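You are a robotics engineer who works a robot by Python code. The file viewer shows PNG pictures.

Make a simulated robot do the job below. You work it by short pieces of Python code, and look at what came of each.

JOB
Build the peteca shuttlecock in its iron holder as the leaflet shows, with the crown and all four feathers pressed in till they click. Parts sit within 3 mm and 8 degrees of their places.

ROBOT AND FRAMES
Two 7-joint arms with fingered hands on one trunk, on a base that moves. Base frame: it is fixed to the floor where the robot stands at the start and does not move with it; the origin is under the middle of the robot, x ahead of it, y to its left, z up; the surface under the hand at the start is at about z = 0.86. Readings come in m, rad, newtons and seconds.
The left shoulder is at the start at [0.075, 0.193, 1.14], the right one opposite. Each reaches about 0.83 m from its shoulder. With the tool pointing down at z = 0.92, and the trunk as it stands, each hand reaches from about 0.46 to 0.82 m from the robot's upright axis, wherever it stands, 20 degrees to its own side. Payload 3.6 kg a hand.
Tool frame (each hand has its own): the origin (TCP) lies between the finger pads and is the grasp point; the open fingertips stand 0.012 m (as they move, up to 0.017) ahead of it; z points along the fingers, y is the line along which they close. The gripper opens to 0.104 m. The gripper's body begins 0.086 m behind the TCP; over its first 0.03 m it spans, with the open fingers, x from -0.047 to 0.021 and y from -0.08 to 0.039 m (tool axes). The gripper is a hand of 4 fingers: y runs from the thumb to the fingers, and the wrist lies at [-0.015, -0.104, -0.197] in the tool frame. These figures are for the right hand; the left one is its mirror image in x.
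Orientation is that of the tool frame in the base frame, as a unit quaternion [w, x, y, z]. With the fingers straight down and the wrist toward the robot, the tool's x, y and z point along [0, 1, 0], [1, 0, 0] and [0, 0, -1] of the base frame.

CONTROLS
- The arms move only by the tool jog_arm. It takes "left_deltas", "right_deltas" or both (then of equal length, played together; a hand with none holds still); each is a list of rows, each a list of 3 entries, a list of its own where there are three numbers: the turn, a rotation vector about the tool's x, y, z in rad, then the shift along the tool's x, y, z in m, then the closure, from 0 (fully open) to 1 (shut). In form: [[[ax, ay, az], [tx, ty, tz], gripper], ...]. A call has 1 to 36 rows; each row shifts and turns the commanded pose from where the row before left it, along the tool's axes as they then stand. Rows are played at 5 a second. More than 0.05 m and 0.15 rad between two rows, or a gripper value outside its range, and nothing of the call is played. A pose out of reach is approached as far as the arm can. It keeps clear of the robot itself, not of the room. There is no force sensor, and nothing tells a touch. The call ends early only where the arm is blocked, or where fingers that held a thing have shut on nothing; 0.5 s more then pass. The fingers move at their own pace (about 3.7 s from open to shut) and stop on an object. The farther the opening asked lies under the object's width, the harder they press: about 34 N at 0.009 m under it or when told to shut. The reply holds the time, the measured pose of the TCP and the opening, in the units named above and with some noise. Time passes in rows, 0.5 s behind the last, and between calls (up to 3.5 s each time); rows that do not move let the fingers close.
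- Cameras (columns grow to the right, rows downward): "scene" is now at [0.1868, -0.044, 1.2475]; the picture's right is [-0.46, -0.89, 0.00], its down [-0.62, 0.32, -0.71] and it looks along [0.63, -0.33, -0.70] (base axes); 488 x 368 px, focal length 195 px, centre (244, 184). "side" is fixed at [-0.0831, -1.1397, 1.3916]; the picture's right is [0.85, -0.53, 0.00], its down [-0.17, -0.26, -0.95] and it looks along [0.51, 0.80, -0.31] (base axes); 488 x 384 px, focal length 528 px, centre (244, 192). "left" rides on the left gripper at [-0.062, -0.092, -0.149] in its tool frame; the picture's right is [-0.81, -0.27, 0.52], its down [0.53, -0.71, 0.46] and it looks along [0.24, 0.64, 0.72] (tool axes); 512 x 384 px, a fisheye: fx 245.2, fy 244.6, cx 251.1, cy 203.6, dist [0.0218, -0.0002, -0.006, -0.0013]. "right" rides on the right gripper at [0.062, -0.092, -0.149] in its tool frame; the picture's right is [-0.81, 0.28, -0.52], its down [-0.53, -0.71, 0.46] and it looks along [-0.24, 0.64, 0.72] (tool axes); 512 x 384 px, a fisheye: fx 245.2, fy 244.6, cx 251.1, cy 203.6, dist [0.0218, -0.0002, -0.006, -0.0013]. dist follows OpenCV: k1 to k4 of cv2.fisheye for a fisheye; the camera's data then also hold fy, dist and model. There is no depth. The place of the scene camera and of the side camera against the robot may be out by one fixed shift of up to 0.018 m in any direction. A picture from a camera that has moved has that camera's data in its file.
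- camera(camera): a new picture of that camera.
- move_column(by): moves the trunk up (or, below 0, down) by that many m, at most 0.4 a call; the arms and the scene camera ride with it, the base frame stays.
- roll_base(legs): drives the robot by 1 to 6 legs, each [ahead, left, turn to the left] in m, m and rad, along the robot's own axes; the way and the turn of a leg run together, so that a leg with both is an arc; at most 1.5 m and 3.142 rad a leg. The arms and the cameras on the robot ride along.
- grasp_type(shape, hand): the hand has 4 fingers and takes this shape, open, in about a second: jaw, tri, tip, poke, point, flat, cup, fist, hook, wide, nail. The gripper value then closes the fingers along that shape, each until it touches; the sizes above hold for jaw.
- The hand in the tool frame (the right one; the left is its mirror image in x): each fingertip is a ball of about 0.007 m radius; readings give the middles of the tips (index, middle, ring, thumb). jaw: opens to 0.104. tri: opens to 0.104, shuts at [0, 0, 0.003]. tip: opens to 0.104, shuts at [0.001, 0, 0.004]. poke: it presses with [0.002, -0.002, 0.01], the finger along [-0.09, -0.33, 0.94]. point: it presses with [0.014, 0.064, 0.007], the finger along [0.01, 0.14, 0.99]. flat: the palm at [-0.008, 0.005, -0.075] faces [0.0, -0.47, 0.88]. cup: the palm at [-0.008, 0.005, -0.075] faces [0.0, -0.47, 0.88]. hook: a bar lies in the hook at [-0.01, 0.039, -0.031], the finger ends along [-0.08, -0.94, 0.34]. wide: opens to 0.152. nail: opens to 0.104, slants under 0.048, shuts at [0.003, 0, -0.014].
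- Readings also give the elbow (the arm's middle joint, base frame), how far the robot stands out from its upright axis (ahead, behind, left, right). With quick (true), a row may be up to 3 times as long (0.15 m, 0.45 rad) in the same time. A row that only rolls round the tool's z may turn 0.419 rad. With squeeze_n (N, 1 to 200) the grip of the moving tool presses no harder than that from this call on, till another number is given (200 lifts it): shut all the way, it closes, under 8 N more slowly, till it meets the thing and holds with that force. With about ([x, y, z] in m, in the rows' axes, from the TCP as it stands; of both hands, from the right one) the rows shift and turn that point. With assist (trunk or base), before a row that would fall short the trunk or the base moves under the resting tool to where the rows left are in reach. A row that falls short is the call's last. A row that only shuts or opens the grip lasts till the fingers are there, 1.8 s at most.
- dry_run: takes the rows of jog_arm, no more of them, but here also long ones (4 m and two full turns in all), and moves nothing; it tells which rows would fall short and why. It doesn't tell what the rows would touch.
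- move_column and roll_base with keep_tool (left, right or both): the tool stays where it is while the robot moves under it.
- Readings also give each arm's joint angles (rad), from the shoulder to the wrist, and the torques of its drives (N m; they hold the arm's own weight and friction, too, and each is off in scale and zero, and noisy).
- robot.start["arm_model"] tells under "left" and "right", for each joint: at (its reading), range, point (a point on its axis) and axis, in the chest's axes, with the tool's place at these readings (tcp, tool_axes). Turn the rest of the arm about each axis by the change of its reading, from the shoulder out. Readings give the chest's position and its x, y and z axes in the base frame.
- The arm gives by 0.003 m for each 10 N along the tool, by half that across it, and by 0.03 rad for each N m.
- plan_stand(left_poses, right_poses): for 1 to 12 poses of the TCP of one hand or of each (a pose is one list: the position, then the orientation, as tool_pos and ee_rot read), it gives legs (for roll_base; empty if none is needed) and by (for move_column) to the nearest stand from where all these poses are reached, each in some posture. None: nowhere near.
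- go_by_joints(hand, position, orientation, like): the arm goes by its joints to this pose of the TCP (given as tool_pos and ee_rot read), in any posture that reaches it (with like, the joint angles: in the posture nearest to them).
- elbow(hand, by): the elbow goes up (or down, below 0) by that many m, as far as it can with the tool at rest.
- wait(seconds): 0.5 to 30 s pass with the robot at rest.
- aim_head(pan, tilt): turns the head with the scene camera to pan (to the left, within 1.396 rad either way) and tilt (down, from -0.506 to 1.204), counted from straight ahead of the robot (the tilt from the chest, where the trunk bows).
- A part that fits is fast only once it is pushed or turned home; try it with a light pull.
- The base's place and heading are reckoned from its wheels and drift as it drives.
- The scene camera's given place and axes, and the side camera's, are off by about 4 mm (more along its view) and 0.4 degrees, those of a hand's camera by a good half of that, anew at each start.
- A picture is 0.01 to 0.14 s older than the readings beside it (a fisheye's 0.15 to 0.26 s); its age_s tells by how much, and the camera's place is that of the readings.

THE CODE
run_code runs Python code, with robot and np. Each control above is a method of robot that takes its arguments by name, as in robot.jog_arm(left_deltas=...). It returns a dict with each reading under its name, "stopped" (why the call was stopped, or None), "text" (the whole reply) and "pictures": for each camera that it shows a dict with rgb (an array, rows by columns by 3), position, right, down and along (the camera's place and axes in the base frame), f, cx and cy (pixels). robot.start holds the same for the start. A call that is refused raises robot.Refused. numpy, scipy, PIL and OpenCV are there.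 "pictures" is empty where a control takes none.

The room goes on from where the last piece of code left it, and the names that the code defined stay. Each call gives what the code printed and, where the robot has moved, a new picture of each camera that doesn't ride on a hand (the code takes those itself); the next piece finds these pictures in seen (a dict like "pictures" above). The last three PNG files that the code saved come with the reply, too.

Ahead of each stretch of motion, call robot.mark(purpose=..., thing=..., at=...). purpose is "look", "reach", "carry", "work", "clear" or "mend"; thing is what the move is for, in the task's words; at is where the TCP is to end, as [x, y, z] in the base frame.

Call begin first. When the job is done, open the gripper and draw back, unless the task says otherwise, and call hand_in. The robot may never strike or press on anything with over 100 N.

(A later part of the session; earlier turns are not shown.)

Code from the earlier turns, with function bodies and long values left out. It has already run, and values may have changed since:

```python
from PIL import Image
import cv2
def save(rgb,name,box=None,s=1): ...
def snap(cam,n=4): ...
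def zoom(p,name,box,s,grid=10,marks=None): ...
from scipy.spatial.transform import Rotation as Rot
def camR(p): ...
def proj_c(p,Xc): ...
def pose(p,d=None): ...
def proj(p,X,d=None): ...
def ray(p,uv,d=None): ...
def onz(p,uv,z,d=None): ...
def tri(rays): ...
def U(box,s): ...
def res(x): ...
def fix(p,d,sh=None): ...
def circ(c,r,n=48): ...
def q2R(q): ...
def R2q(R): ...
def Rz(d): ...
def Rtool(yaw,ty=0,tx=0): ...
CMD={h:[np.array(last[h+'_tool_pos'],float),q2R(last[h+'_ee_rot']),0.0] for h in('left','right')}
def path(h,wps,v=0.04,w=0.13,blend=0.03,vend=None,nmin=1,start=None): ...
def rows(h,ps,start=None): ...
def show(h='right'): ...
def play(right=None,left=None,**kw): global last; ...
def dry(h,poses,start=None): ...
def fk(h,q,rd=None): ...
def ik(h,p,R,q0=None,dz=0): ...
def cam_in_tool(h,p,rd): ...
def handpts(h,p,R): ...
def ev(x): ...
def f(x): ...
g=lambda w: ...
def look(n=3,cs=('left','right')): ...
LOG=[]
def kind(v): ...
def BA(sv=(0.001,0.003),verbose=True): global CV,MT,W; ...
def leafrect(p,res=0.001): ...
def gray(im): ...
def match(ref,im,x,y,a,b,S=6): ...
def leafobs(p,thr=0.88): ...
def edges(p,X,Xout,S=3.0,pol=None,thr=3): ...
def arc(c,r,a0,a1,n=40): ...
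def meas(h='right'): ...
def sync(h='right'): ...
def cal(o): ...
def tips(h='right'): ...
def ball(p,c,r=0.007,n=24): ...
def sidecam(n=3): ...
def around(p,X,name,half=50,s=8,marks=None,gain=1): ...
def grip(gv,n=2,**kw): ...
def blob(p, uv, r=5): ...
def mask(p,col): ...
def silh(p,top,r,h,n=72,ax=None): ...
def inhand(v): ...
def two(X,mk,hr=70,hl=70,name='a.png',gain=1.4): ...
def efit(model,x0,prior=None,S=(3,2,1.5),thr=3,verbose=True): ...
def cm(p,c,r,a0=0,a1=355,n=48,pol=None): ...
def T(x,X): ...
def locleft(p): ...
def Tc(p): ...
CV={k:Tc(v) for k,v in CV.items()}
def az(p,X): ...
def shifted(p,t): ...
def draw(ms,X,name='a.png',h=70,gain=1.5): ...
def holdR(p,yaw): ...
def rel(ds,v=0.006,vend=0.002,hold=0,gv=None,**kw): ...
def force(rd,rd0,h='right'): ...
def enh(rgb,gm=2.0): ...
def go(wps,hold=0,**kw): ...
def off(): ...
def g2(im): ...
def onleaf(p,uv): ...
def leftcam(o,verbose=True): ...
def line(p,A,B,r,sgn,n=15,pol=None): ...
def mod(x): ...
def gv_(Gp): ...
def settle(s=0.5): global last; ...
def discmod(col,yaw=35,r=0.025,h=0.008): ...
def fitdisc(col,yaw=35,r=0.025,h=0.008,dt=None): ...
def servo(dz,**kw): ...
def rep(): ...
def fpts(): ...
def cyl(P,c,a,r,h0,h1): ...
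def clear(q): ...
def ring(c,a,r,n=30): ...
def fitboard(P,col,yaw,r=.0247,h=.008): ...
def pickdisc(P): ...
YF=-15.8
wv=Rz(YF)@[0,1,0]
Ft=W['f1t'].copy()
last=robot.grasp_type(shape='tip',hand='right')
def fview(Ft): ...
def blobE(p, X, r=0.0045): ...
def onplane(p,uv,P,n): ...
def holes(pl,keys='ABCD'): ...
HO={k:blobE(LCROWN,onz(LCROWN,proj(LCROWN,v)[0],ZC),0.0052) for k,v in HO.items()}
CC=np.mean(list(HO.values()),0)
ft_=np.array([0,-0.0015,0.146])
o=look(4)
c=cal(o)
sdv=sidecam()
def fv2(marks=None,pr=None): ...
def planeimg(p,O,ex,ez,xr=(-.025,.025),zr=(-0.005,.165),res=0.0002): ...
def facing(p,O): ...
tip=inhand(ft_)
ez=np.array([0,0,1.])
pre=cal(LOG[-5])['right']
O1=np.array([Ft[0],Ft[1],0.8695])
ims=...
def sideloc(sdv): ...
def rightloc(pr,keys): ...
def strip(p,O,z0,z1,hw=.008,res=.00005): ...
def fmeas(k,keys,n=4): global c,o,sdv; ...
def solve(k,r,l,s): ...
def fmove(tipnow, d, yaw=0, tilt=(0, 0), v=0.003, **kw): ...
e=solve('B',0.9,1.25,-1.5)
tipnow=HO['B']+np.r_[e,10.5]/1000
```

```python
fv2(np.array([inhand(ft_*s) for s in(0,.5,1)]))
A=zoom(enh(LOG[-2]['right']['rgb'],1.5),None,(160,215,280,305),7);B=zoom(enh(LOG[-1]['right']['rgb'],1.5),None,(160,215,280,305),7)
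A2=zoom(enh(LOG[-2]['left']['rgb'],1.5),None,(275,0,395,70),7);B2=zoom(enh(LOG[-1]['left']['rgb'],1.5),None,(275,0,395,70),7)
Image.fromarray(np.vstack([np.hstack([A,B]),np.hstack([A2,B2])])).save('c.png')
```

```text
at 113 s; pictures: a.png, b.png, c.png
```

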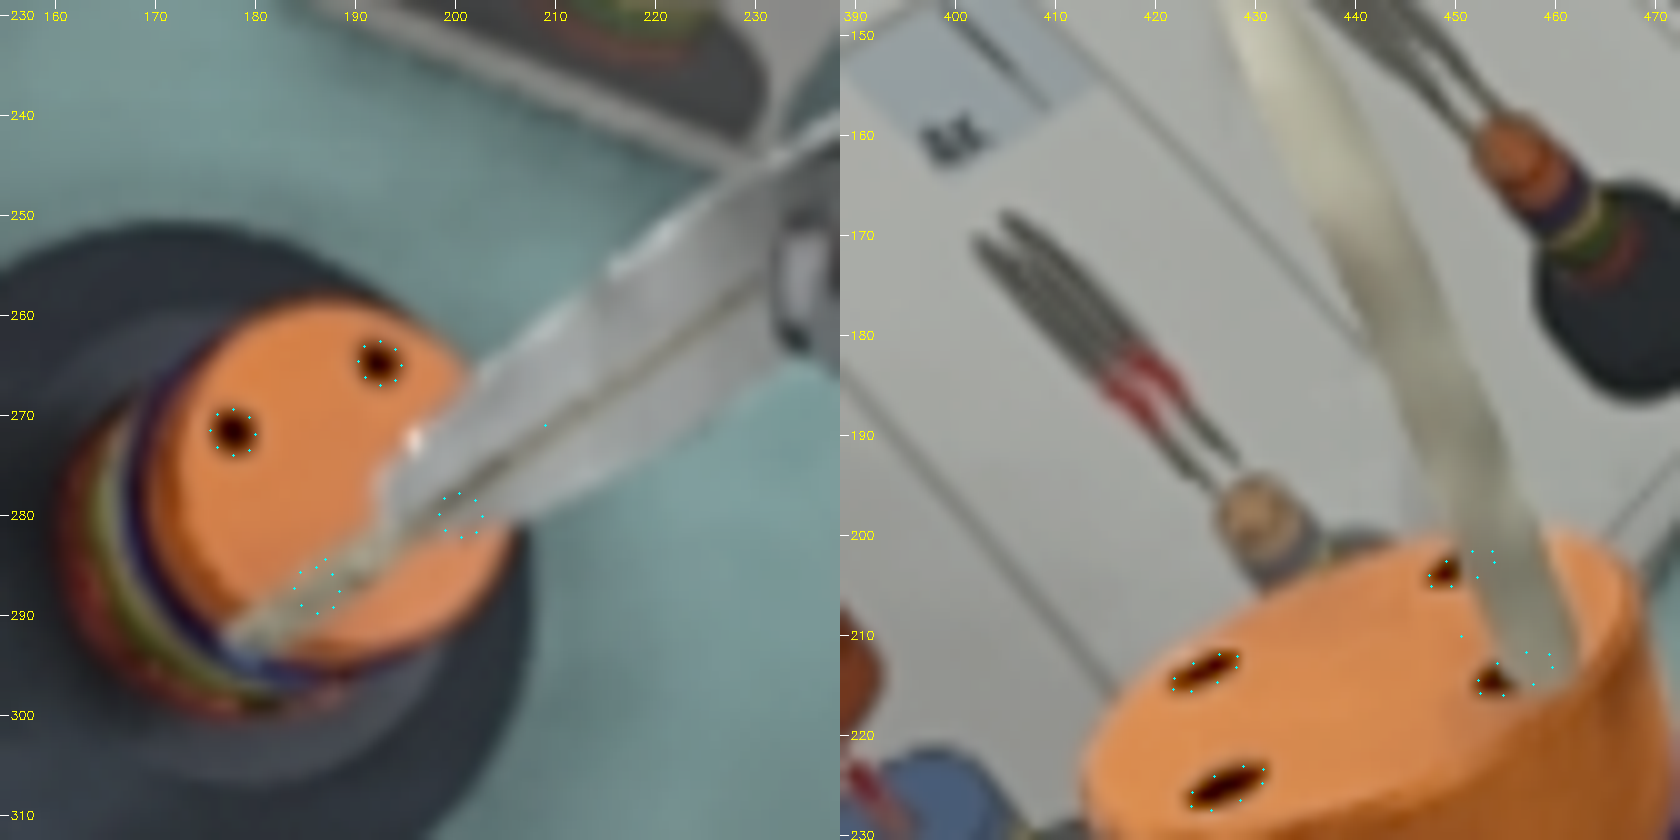

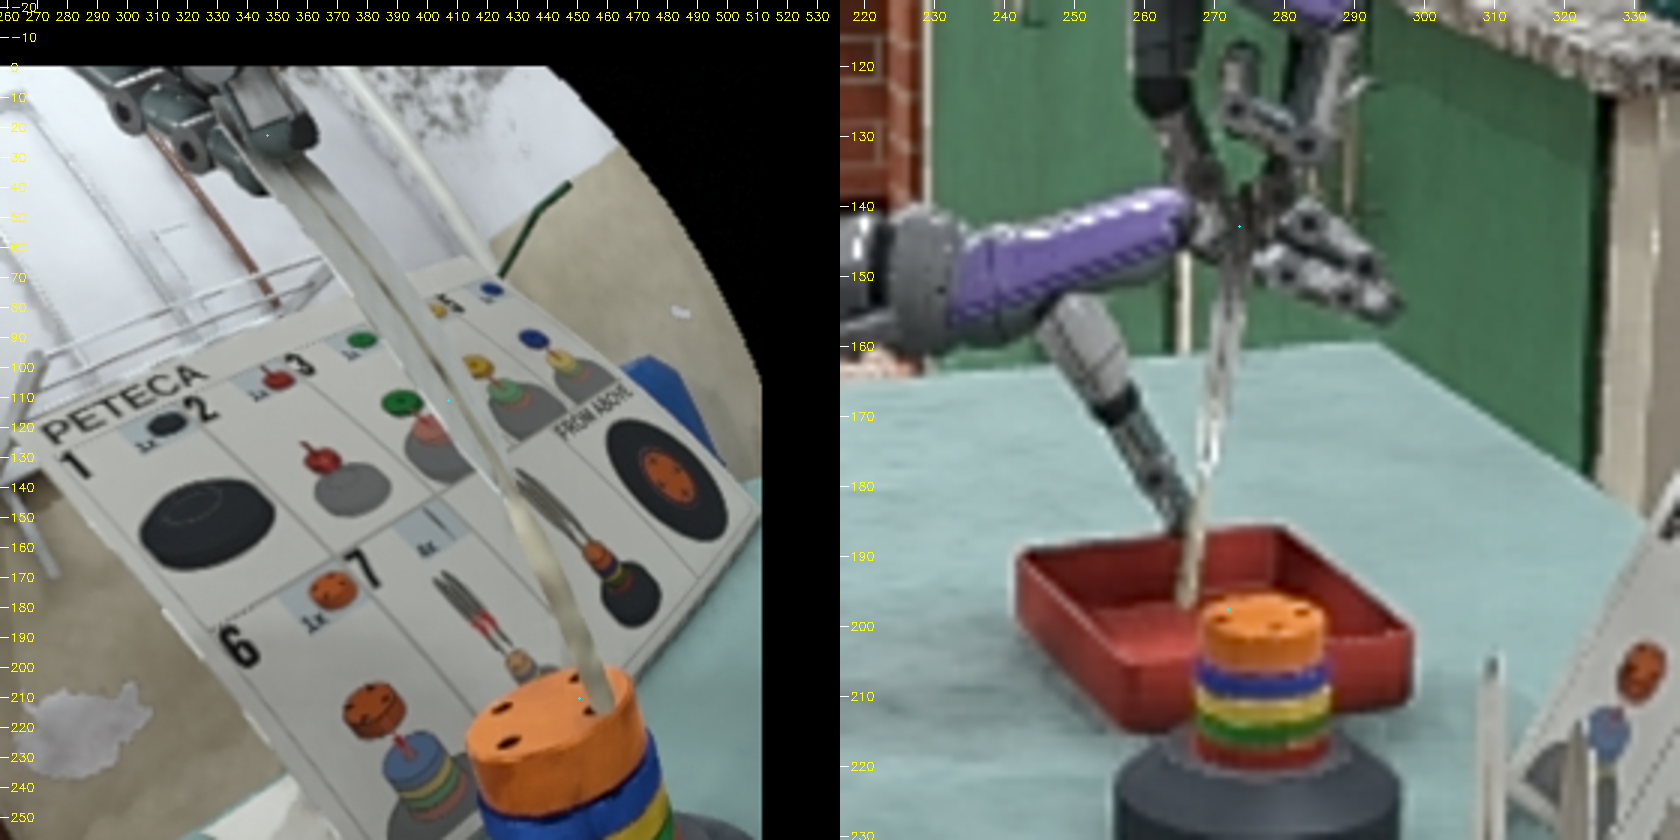

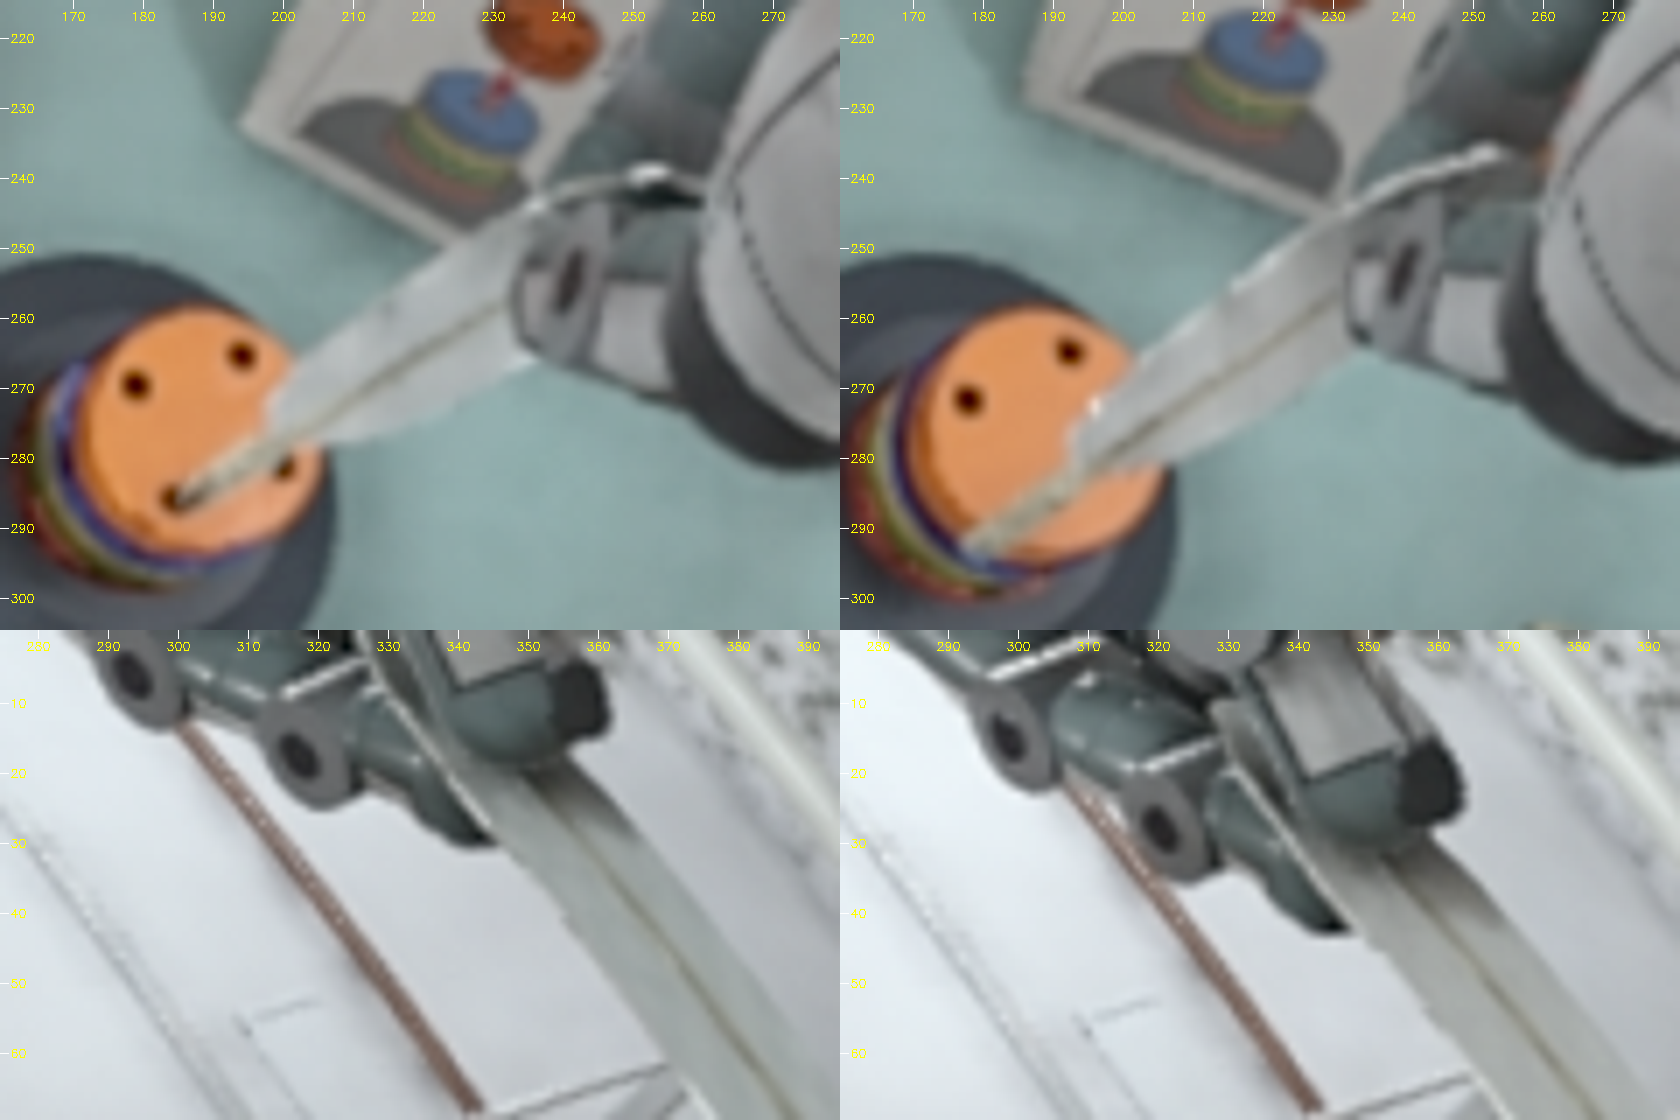

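```python
VS=np.array([.048,.055,.06,.07,.08,.09,.10,.11,.12,.13,.14,.15,.157,.16]); VW=np.array([3,6,7.7,9.3,10.2,10.7,10.8,10.8,10.7,10.3,9.2,7.3,5,3])/1000
def fR(x): return Rot.from_rotvec([x[3],x[4],0]).as_matrix()@Rz(YF+np.degrees(x[5]))
def fedge(p,x,s0,s1,sg,n,pol=None):
    R=fR(x); s=np.linspace(s0,s1,n); X=x[:3]+s[:,None]*R[:,2]; d=np.cross(R[:,2],X.mean(0)-p['position']); d*=sg/np.linalg.norm(d)
    hw=np.where(s<.047,.0029,np.interp(s,VS,VW)*abs(R[:,1]@d)+.0005*abs(R[:,0]@d))
    return (p,X+hw[:,None]*d,X+(hw[:,None]+.001)*d,pol)
def ftipc(p,x,pol=None):
    R=fR(x); cc=x[:3]+.0029*R[:,2]; v=cc-p['position']; v/=np.linalg.norm(v); d=np.cross(R[:,2],v); d/=np.linalg.norm(d); e=np.cross(v,d); e*=-np.sign(e@R[:,2]); a=np.linspace(-1.1,1.1,10)
    U_=np.cos(a)[:,None]*e+np.sin(a)[:,None]*d; return (p,cc+.0029*U_,cc+.004*U_,pol)
def fmod(x,tipL=True):
    ms=[]
    for sg in(1,-1):
        ms+=[fedge(c['left'],x,.004,.044,sg,25),fedge(c['left'],x,.06,.125,sg,25),fedge(c['right'],x,.006,.04,sg,8),fedge(c['right'],x,.065,.112,sg,14),fedge(sdv,x,.005,.044,sg,10,[-1,-1,-1]),fedge(sdv,x,.06,.125,sg,10)]
    if tipL: ms.append(ftipc(c['left'],x))
    return ms
def finit(tl,tr,top):
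    t,e=tri([ray(c['left'],tl),ray(c['right'],tr)]); a=top-t; a/=np.linalg.norm(a); print('tip',t,e); return np.r_[t,-a[1],a[0],0]
def ffit(x0,k,S=(3,2,1.5,1.2),tipL=True):
    x=efit(lambda x:fmod(x,tipL),x0,prior=[.01,.01,.01 if tipL else .001,.1,.1,.3],S=S)
    print('tip rel hole mm',((x[:3]-HO[k])*1000).round(2),'tilt,yaw deg',np.degrees(x[3:]).round(1),'tip in tool',(meas()[1].T@(x[:3]-meas()[0])*1000).round(1))
    ms=fmod(x)+[ftipc(c['right'],x)]; mid=x[:3]+fR(x)[:,2]*.07; out=[]
    for p_,h,s,cen in((c['right'],35,9,mid-[0,0,.01]),(c['left'],105,3,mid),(sdv,35,9,mid)):
        out.append(around(p_,cen,None,h,s,np.vstack([m[1] for m in ms if m[0] is p_]),1.3))
    Image.fromarray(np.hstack(out)).save('b.png'); return x
x0=finit((459,214),(178.5,293),inhand([.002,0,.003])); print(proj(sdv,x0[:3]))
xf=ffit(x0,'B')
```

```text
tip [ 0.6688 -0.0691  0.952 ] [np.float64(0.0004344257260849187), np.float64(0.00043442572608469633)]
[[265.6609 196.3845]]
efit [ 0.6693 -0.0704  0.9501  0.0609  0.0974  0.1309] med px 0.215 n 189
tip rel hole mm [-7.52 10.38  3.25] tilt,yaw deg [3.5 5.6 7.5] tip in tool [  5.  -15.8 146.1]
at 113 s; pictures: b.png
```

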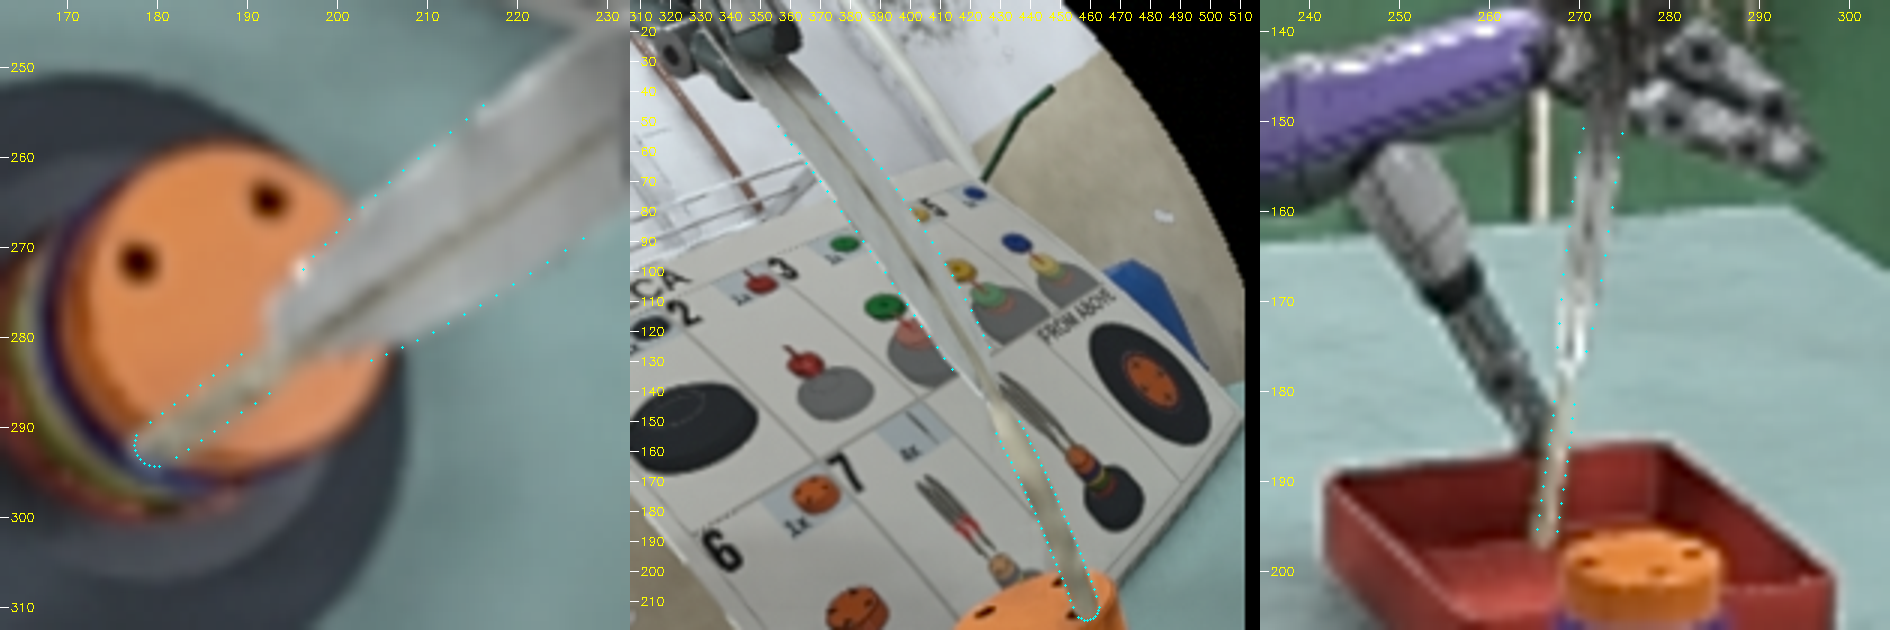

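```python
def fpose(x,k,h,kyaw=1.0,ktilt=1.0):
    # commanded pose that stands the feather upright with its tip h above hole k
    p,R,gv=CMD['right']; xt_=np.r_[0,0,0,x[3:5]*(1-ktilt),x[5]*(1-kyaw)]; Q=fR(xt_)@fR(x).T; arm=meas()[0]-x[:3]
    return p+(HO[k]+[0,0,h]-x[:3])+Q@arm-arm,Q@R
for ky in(0,.6,1):
    p_,R_=fpose(xf,'B',0.005,ky); q,e=ik('right',p_,R_); print(ky,q.round(3),e, dry('right',path('right',[(p_,R_,None)],v=0.005,w=0.04))[:160])
keep=(o,c,sdv); oo=LOG[-2]; c=cal(oo); c['left']=leftcam(oo,False); c['right']=rightloc(c['right'],'AC')
x=efit(lambda x:[m for m in fmod(x,False) if m[0] is not sdv],np.r_[tipnow,0,0,.1],prior=[.001,.001,.001,.01,.01,.3],S=(2,1.5,1.2)); print(np.degrees(x[3:]))
o,c,sdv=keep
```

```text
0 [-0.3    2.458  0.976  1.706  1.348 -1.378  1.532] 4.453117126299632e-05 every row is in reach
right fingertips at the last pose, as now bent (base frame): [[0.681, -0.082, 1.095], [0.663, -0.086, 1.157], [0.654, -0.099, 1.165], [0.6
0.6 [-0.304  2.492  0.968  1.682  1.364 -1.423  1.597] 4.692189791828673e-05 every row is in reach
right fingertips at the last pose, as now bent (base frame): [[0.68, -0.082, 1.096], [0.662, -0.085, 1.158], [0.652, -0.097, 1.165], [0.67
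1 [-0.307  2.516  0.964  1.663  1.376 -1.451  1.638] 4.883001654055955e-05 every row is in reach
right fingertips at the last pose, as now bent (base frame): [[0.681, -0.082, 1.096], [0.662, -0.084, 1.158], [0.651, -0.096, 1.165], [0.6
right shift [ 0.57  0.65 -0.  ]
efit [ 0.6746 -0.0782  0.9607  0.0022  0.0062 -0.0274] med px 0.2525 n 118
[ 0.1282  0.3543 -1.5691]
at 113 s; pictures: scene, side
```

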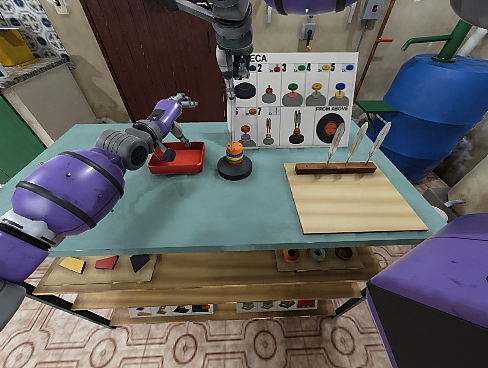

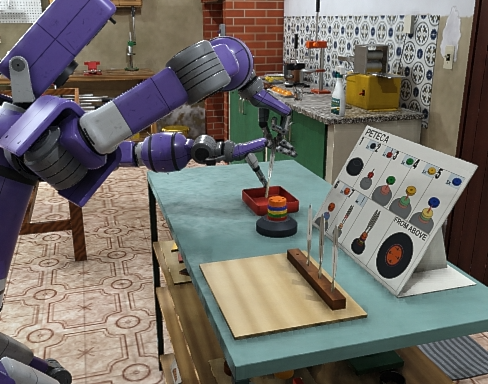

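```python
def vstrip(p,x,s0=.06,s1=.135,hw=.014,res=.0001):
    R=fR(x); ex=np.cross(R[:,2],p['position']-x[:3]); ex/=np.linalg.norm(ex)
    a,b=np.meshgrid(np.arange(-hw,hw,res),np.arange(s1,s0,-res)); X=x[:3]+a[...,None]*ex+b[...,None]*R[:,2]
    uv=proj(p,X.reshape(-1,3)).reshape(*a.shape,2).astype(np.float32); im=cv2.remap(p['rgb'],uv[...,0],uv[...,1],cv2.INTER_CUBIC)
    prof=im[(b[:,0]>.092)&(b[:,0]<.112)].astype(float).mean(0); gr=np.linalg.norm(np.gradient(prof,axis=0),axis=1)
    for i in range(len(gr)-1): cv2.line(im,(i,740-int(gr[i]*30)),(i+1,740-int(gr[i+1]*30)),(0,255,255),1)
    R0=fR(np.r_[x[:5],0]); ang=np.degrees(np.arctan2(ex@R0[:,1],ex@R0[:,0]))
    from scipy.signal import find_peaks
    pk,_=find_peaks(gr,prominence=0.5); print('angle',round(ang,1),'peaks mm',(a[0,pk]*1000).round(1),gr[pk].round(1)); return im
cp=cal(LOG[-2]); cp['left']=leftcam(LOG[-2],False); xp=np.r_[tipnow,0,0.012,0]; xr=np.r_[O1,0,0,0]
Image.fromarray(np.hstack([vstrip(pre,xr),vstrip(cp['right'],xp),vstrip(cp['left'],xp),vstrip(c['right'],xf),vstrip(c['left'],xf),vstrip(sdv,xf)])).save('a.png')
```

```text
angle -123.8 peaks mm [-10.2  -0.4   1.7   8.9] [0.8 2.3 2.3 0.8]
angle -122.6 peaks mm [-9.  -0.9  1.2  8.3] [3.6 4.5 4.3 1.6]
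angle -139.1 peaks mm [-7.6 -6.5 -1.2  0.2  4.8] [1.3 5.3 7.  6.1 2.7]
angle -127.4 peaks mm [-7.9 -6.3  0.3  2.1  7.8] [3.9 1.9 3.1 3.  1.5]
angle -138.5 peaks mm [-13.2  -7.1  -5.5   0.1   1.5   6.5   9.2  10.8] [1.6 2.4 2.6 8.1 7.6 2.5 0.9 0.6]
angle -21.5 peaks mm [-12.5  -9.3  -5.6  -1.9   1.7   6.4  10. ] [7.3 0.8 3.2 3.4 2.6 2.7 0.7]
at 113 s; pictures: a.png
```

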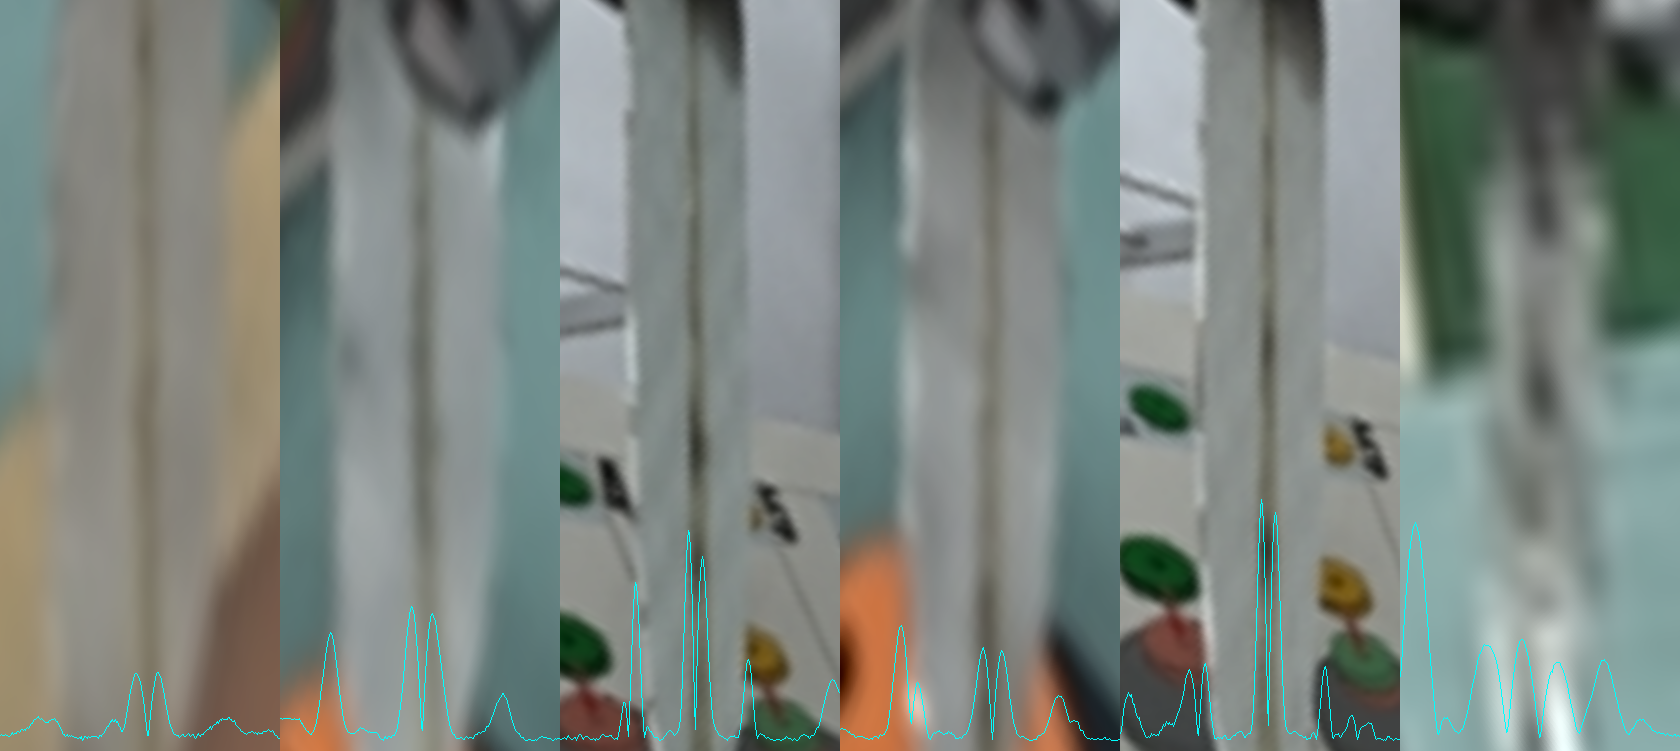

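```python
VW=VW*10.5/10.8
p_,R_=fpose(xf,'B',0.0055,0.7)
go([(p_,R_,None)],v=0.004,w=0.035,vend=0.001); settle(); show()
fin=np.linalg.inv(np.eye(3))
def predict(x,rd_old):
    p0=np.array(rd_old['right_tool_pos']);R0=q2R(rd_old['right_ee_rot']); p1,R1=meas(); Q=R1@R0.T; R=Q@fR(x); a=R[:,2]
    t=np.r_[-a[1],a[0]]; Y=Rot.from_rotvec([*t,0]).as_matrix().T@R
    return np.r_[p1+Q@(x[:3]-p0),t,np.arctan2(Y[1,0],Y[0,0])-np.radians(YF)]
xpd=predict(xf,o['rd']); print('pred',((xpd[:3]-HO['B'])*1000).round(1),np.degrees(xpd[3:]))
fmeas('B','AC'); xf=ffit(xpd,'B')
```

```text
rows 7
right t 114.8 stop None pos [ 0.6733 -0.0821  1.0987] err mm [ 0.4  1.2 -2.2] rot err deg [-0.08 -0.33 -0.03] w 0.0009
  tips [[0.0009, 0.0064, 0.0039], [-0.0087, -0.0015, -0.059], [-0.0255, -0.0045, -0.0657], [-0.0005, -0.0052, 0.002]] 
  q [-0.349  2.48   1.033  1.669  1.332 -1.475  1.59 ] tau [10.86  2.66  6.32 -3.41 -0.86  0.06  0.  ]
right t 115.3 stop None pos [ 0.6733 -0.0822  1.0985] err mm [ 0.4  1.1 -2.4] rot err deg [ 0.08 -0.38 -0.03] w 0.0009
  tips [[0.0009, 0.0064, 0.0039], [-0.0087, -0.0015, -0.059], [-0.0255, -0.0045, -0.0657], [-0.0005, -0.0052, 0.002]] 
  q [-0.349  2.48   1.033  1.669  1.332 -1.475  1.59 ] tau [10.95  2.52  6.4  -3.19 -0.84  0.    0.03]
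pred [-2.  -0.1  4.6] [-0.1434  0.2165  2.3617]
side shift [1.0343 1.4526]
right shift [ 1.42  0.26 -0.  ]
left holes [[0.0, -0.1], [0.0, -0.1]]
facing [[-0.85, -0.52], [-0.9, -0.43], [0.81, -0.58]]
efit [ 0.6776 -0.0818  0.9687 -0.0728 -0.0547  0.1835] med px 0.5625 n 146
tip rel hole mm [ 0.68 -1.03 21.92] tilt,yaw deg [-4.2 -3.1 10.5] tip in tool [  5.2 -11.1 129.3]
at 115 s; pictures: scene, side, a.png, b.png
```

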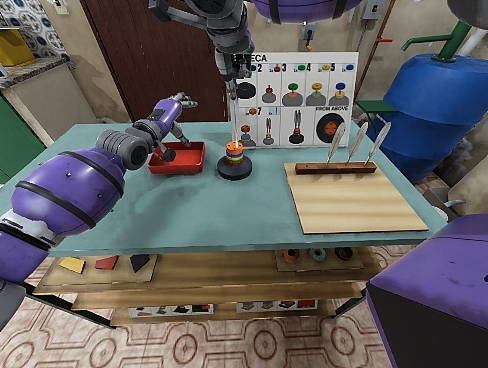

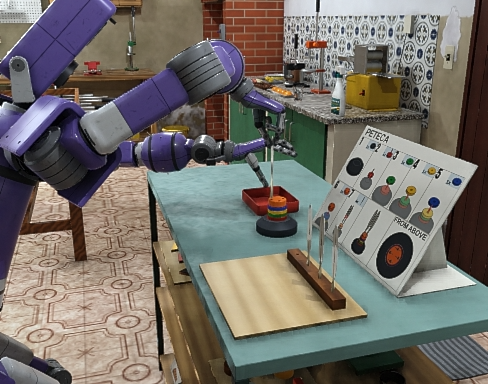

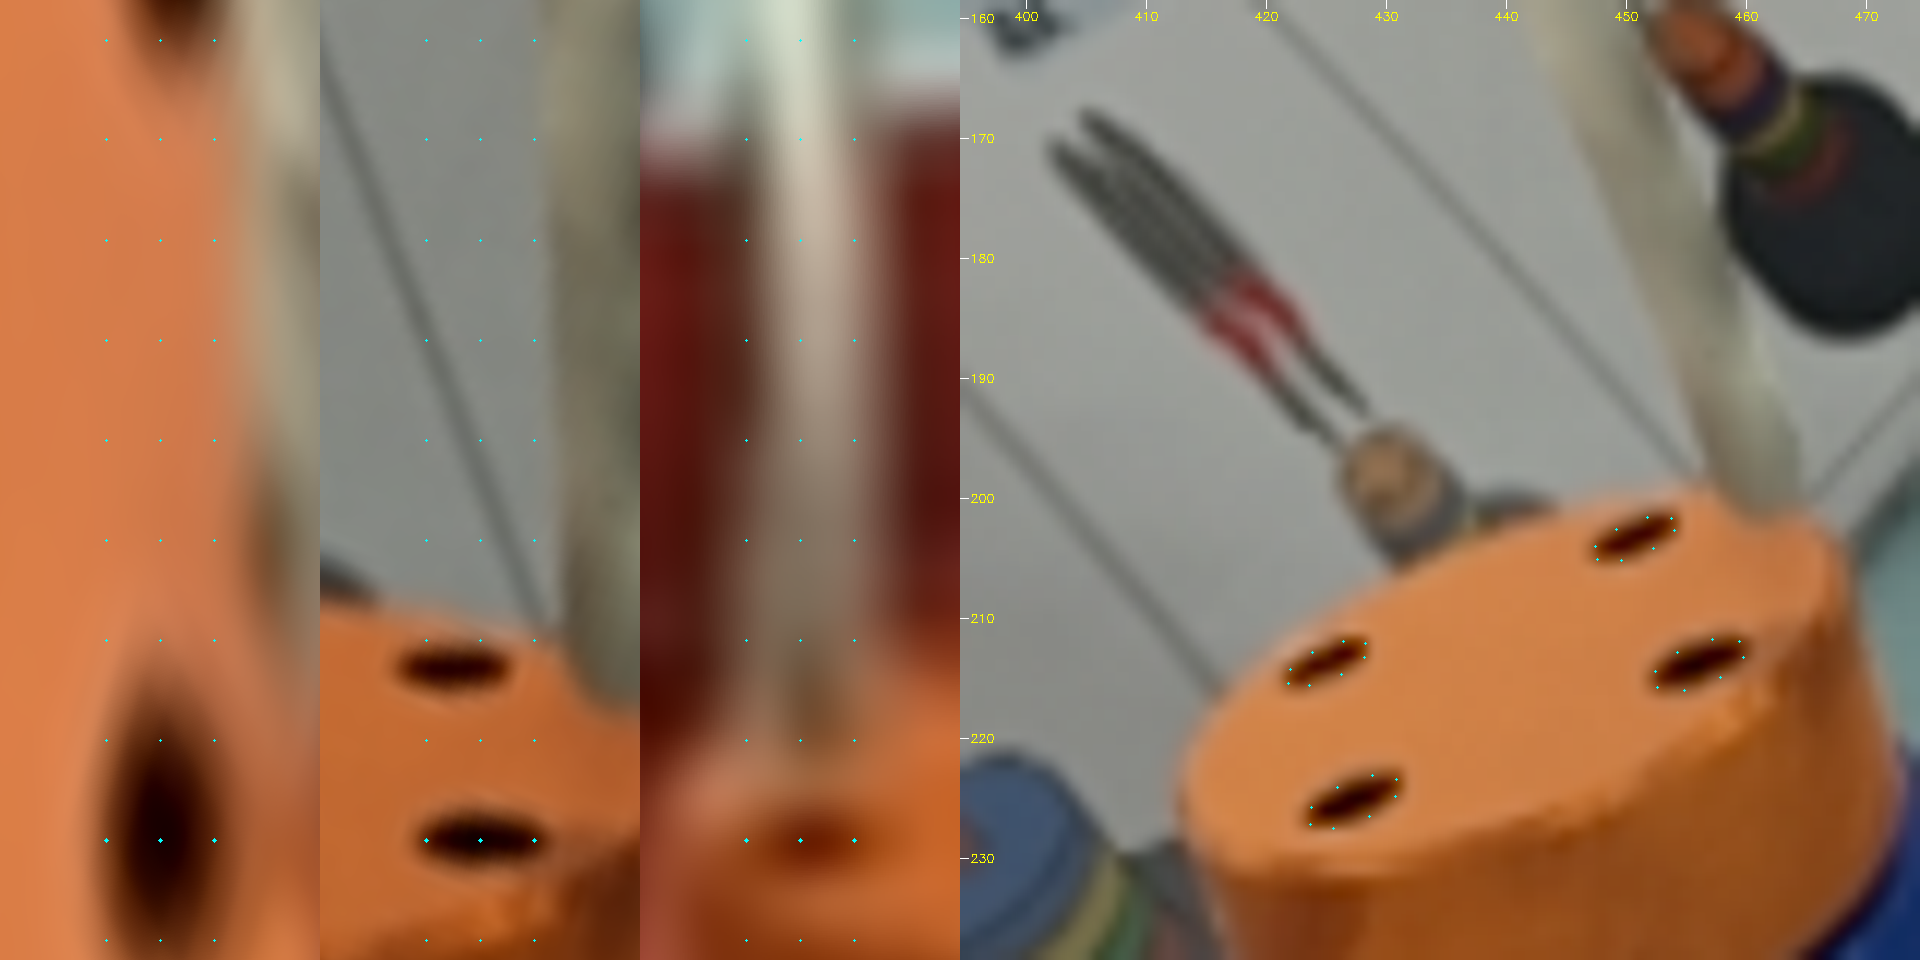

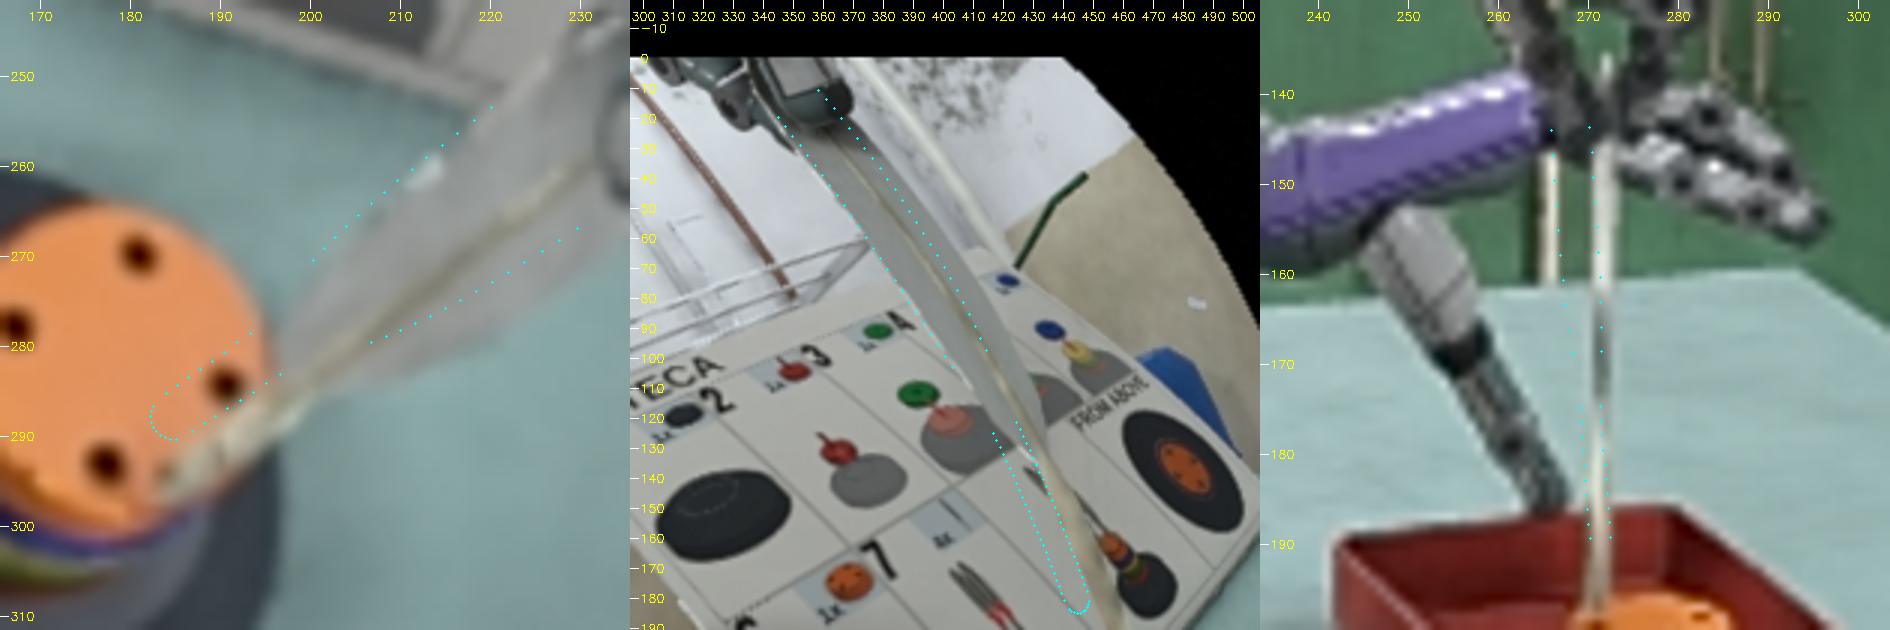

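```python
x0=finit((461.5,200.5),(183.5,295.5),inhand([.0,0,.003])); x0[5]=-0.25
xf=ffit(x0,'B',S=(2,1.5,1.2))
Image.fromarray(np.hstack([vstrip(c['right'],xf),vstrip(c['left'],xf),vstrip(sdv,xf)])).save('a.png')
print(last['text'])
```

```text
tip [ 0.6721 -0.0862  0.9533] [np.float64(0.00012516569483050097), np.float64(0.00012516569483057117)]
efit [ 0.6725 -0.0888  0.9514 -0.0458  0.0195 -0.1122] med px 0.2775 n 190
tip rel hole mm [-4.35 -8.02  4.6 ] tilt,yaw deg [-2.6  1.1 -6.4] tip in tool [ -3.  -13.9 146.6]
angle -130.8 peaks mm [-9.5 -7.9 -0.6  1.7  8.7] [3.6 1.3 1.9 2.2 1.1]
angle -140.5 peaks mm [-12.1  -7.6  -0.5   0.5   1.6   7.9   9.3  12.3  13.3] [2.  5.7 2.8 5.  3.  7.1 1.5 0.9 1.2]
angle -19.7 peaks mm [-12.4  -9.8  -5.7  -2.7   3. ] [6.8 0.9 1.1 5.9 5. ]
t: 115.3
left_tool_pos: [0.7779, 0.0235, 0.9889]
left_ee_rot: [0.385, 0.801, 0.433, 0.153]
left_grip_width: 0.1036
left_shape: jaw
left_fingertips: [[-0.0058, 0.0577, 0.0029], [0.0113, 0.0587, 0.0035], [0.0276, 0.0601, 0.0001], [-0.0004, -0.0581, 0.0013]]
left_joint angles: [1.677, 0.129, -1.14, 1.065, 0.862, -0.175, 0.251]
left_joint torques: [14.84, -1.2, 8.32, 4.91, 0.05, 0.8, 0.1]
left_elbow: [0.3662, 0.3204, 1.0262]
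right_tool_pos: [0.6733, -0.0822, 1.0985]
right_ee_rot: [0.054, 0.865, 0.499, 0.019]
right_grip_width: 0.0009
right_shape: tip
right_fingertips: [[0.0009, 0.0064, 0.0039], [-0.0087, -0.0015, -0.059], [-0.0255, -0.0045, -0.0657], [-0.0005, -0.0052, 0.002]]
right_joint angles: [-0.349, 2.48, 1.033, 1.669, 1.332, -1.475, 1.59]
right_joint torques: [10.95, 2.52, 6.4, -3.19, -0.84, 0.0, 0.03]
right_elbow: [0.3795, -0.2566, 1.2968]
trunk travel left (down, up): [-0.375, 0.161]
robot x, y, heading: [0.0421, 0.0555, 0.161]
stands out: [0.784, 0.266, 0.284, 0.442]
chest position: [0.0975, 0.0654, 1.1532]
chest axes: [[0.8542, 0.1397, -0.5008], [-0.1614, 0.9869, 0.0], [0.4942, 0.0808, 0.8656]]
head pan, tilt: [-0.48, 0.777]
at 115 s; pictures: b.png, a.png
```

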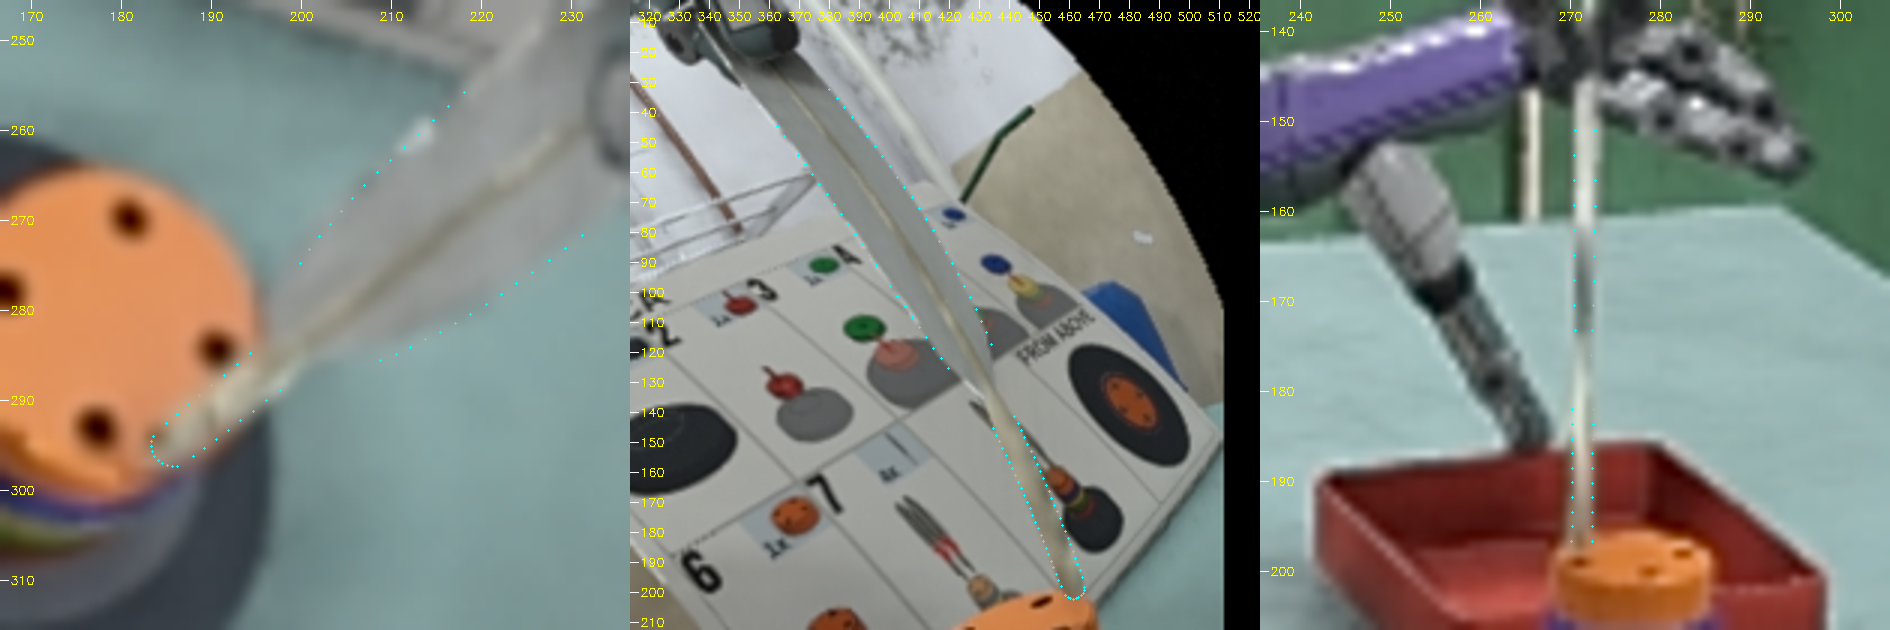

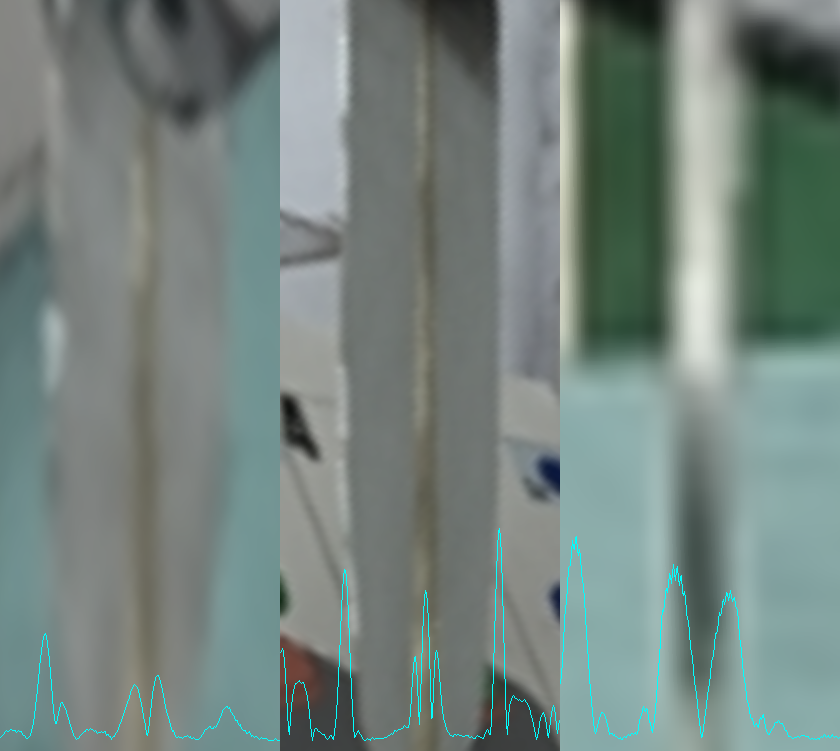

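```python
def align(k,keys,h,kyaw=1.,ktilt=1.,v=0.004):
    global xf,xpd
    p_,R_=fpose(xf,k,h,kyaw,ktilt); rdo=o['rd']
    go([(p_,R_,None)],v=v,w=0.04,vend=0.001); settle(); show()
    xpd=predict(xf,rdo); print('pred',((xpd[:3]-HO[k])*1000).round(1),np.degrees(xpd[3:]))
    fmeas(k,keys); xf=ffit(xpd,k)
align('B','AC',0.004)
```

```text
rows 6
right t 116.7 stop None pos [ 0.6741 -0.0806  1.0997] err mm [-0.3  1.7 -0.8] rot err deg [-0.01 -0.31  0.32] w 0.0009
  tips [[0.0009, 0.0064, 0.0039], [-0.0087, -0.0015, -0.059], [-0.0255, -0.0045, -0.0657], [-0.0005, -0.0052, 0.002]] 
  q [-0.344  2.41   1.047  1.717  1.314 -1.382  1.527] tau [10.51  3.63  6.85 -2.88 -0.89  0.07  0.02]
right t 117.2 stop None pos [ 0.6742 -0.0805  1.0995] err mm [-0.2  1.8 -1. ] rot err deg [ 0.08 -0.25  0.32] w 0.0009
  tips [[0.0009, 0.0064, 0.0039], [-0.0087, -0.0015, -0.059], [-0.0255, -0.0045, -0.0657], [-0.0005, -0.0052, 0.002]] 
  q [-0.344  2.409  1.047  1.717  1.314 -1.382  1.527] tau [10.66  3.72  6.55 -3.21 -0.81  0.06  0.05]
pred [-0.5  1.   5.5] [ 0.1572 -0.0544 -0.3387]
side shift [1.0889 1.4197]
right shift [ 0.96  0.12 -0.  ]
left holes [[0.2, -0.8], [0.3, -0.7]]
facing [[-0.77, -0.64], [-0.9, -0.43], [0.81, -0.58]]
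efit [ 0.6764 -0.0813  0.9508 -0.0391 -0.0196  0.0423] med px 0.205 n 184
tip rel hole mm [-0.47 -0.51  4.01] tilt,yaw deg [-2.2 -1.1  2.4] tip in tool [ -4.5 -13.4 148. ]
at 117 s; pictures: scene, side, a.png, b.png
```

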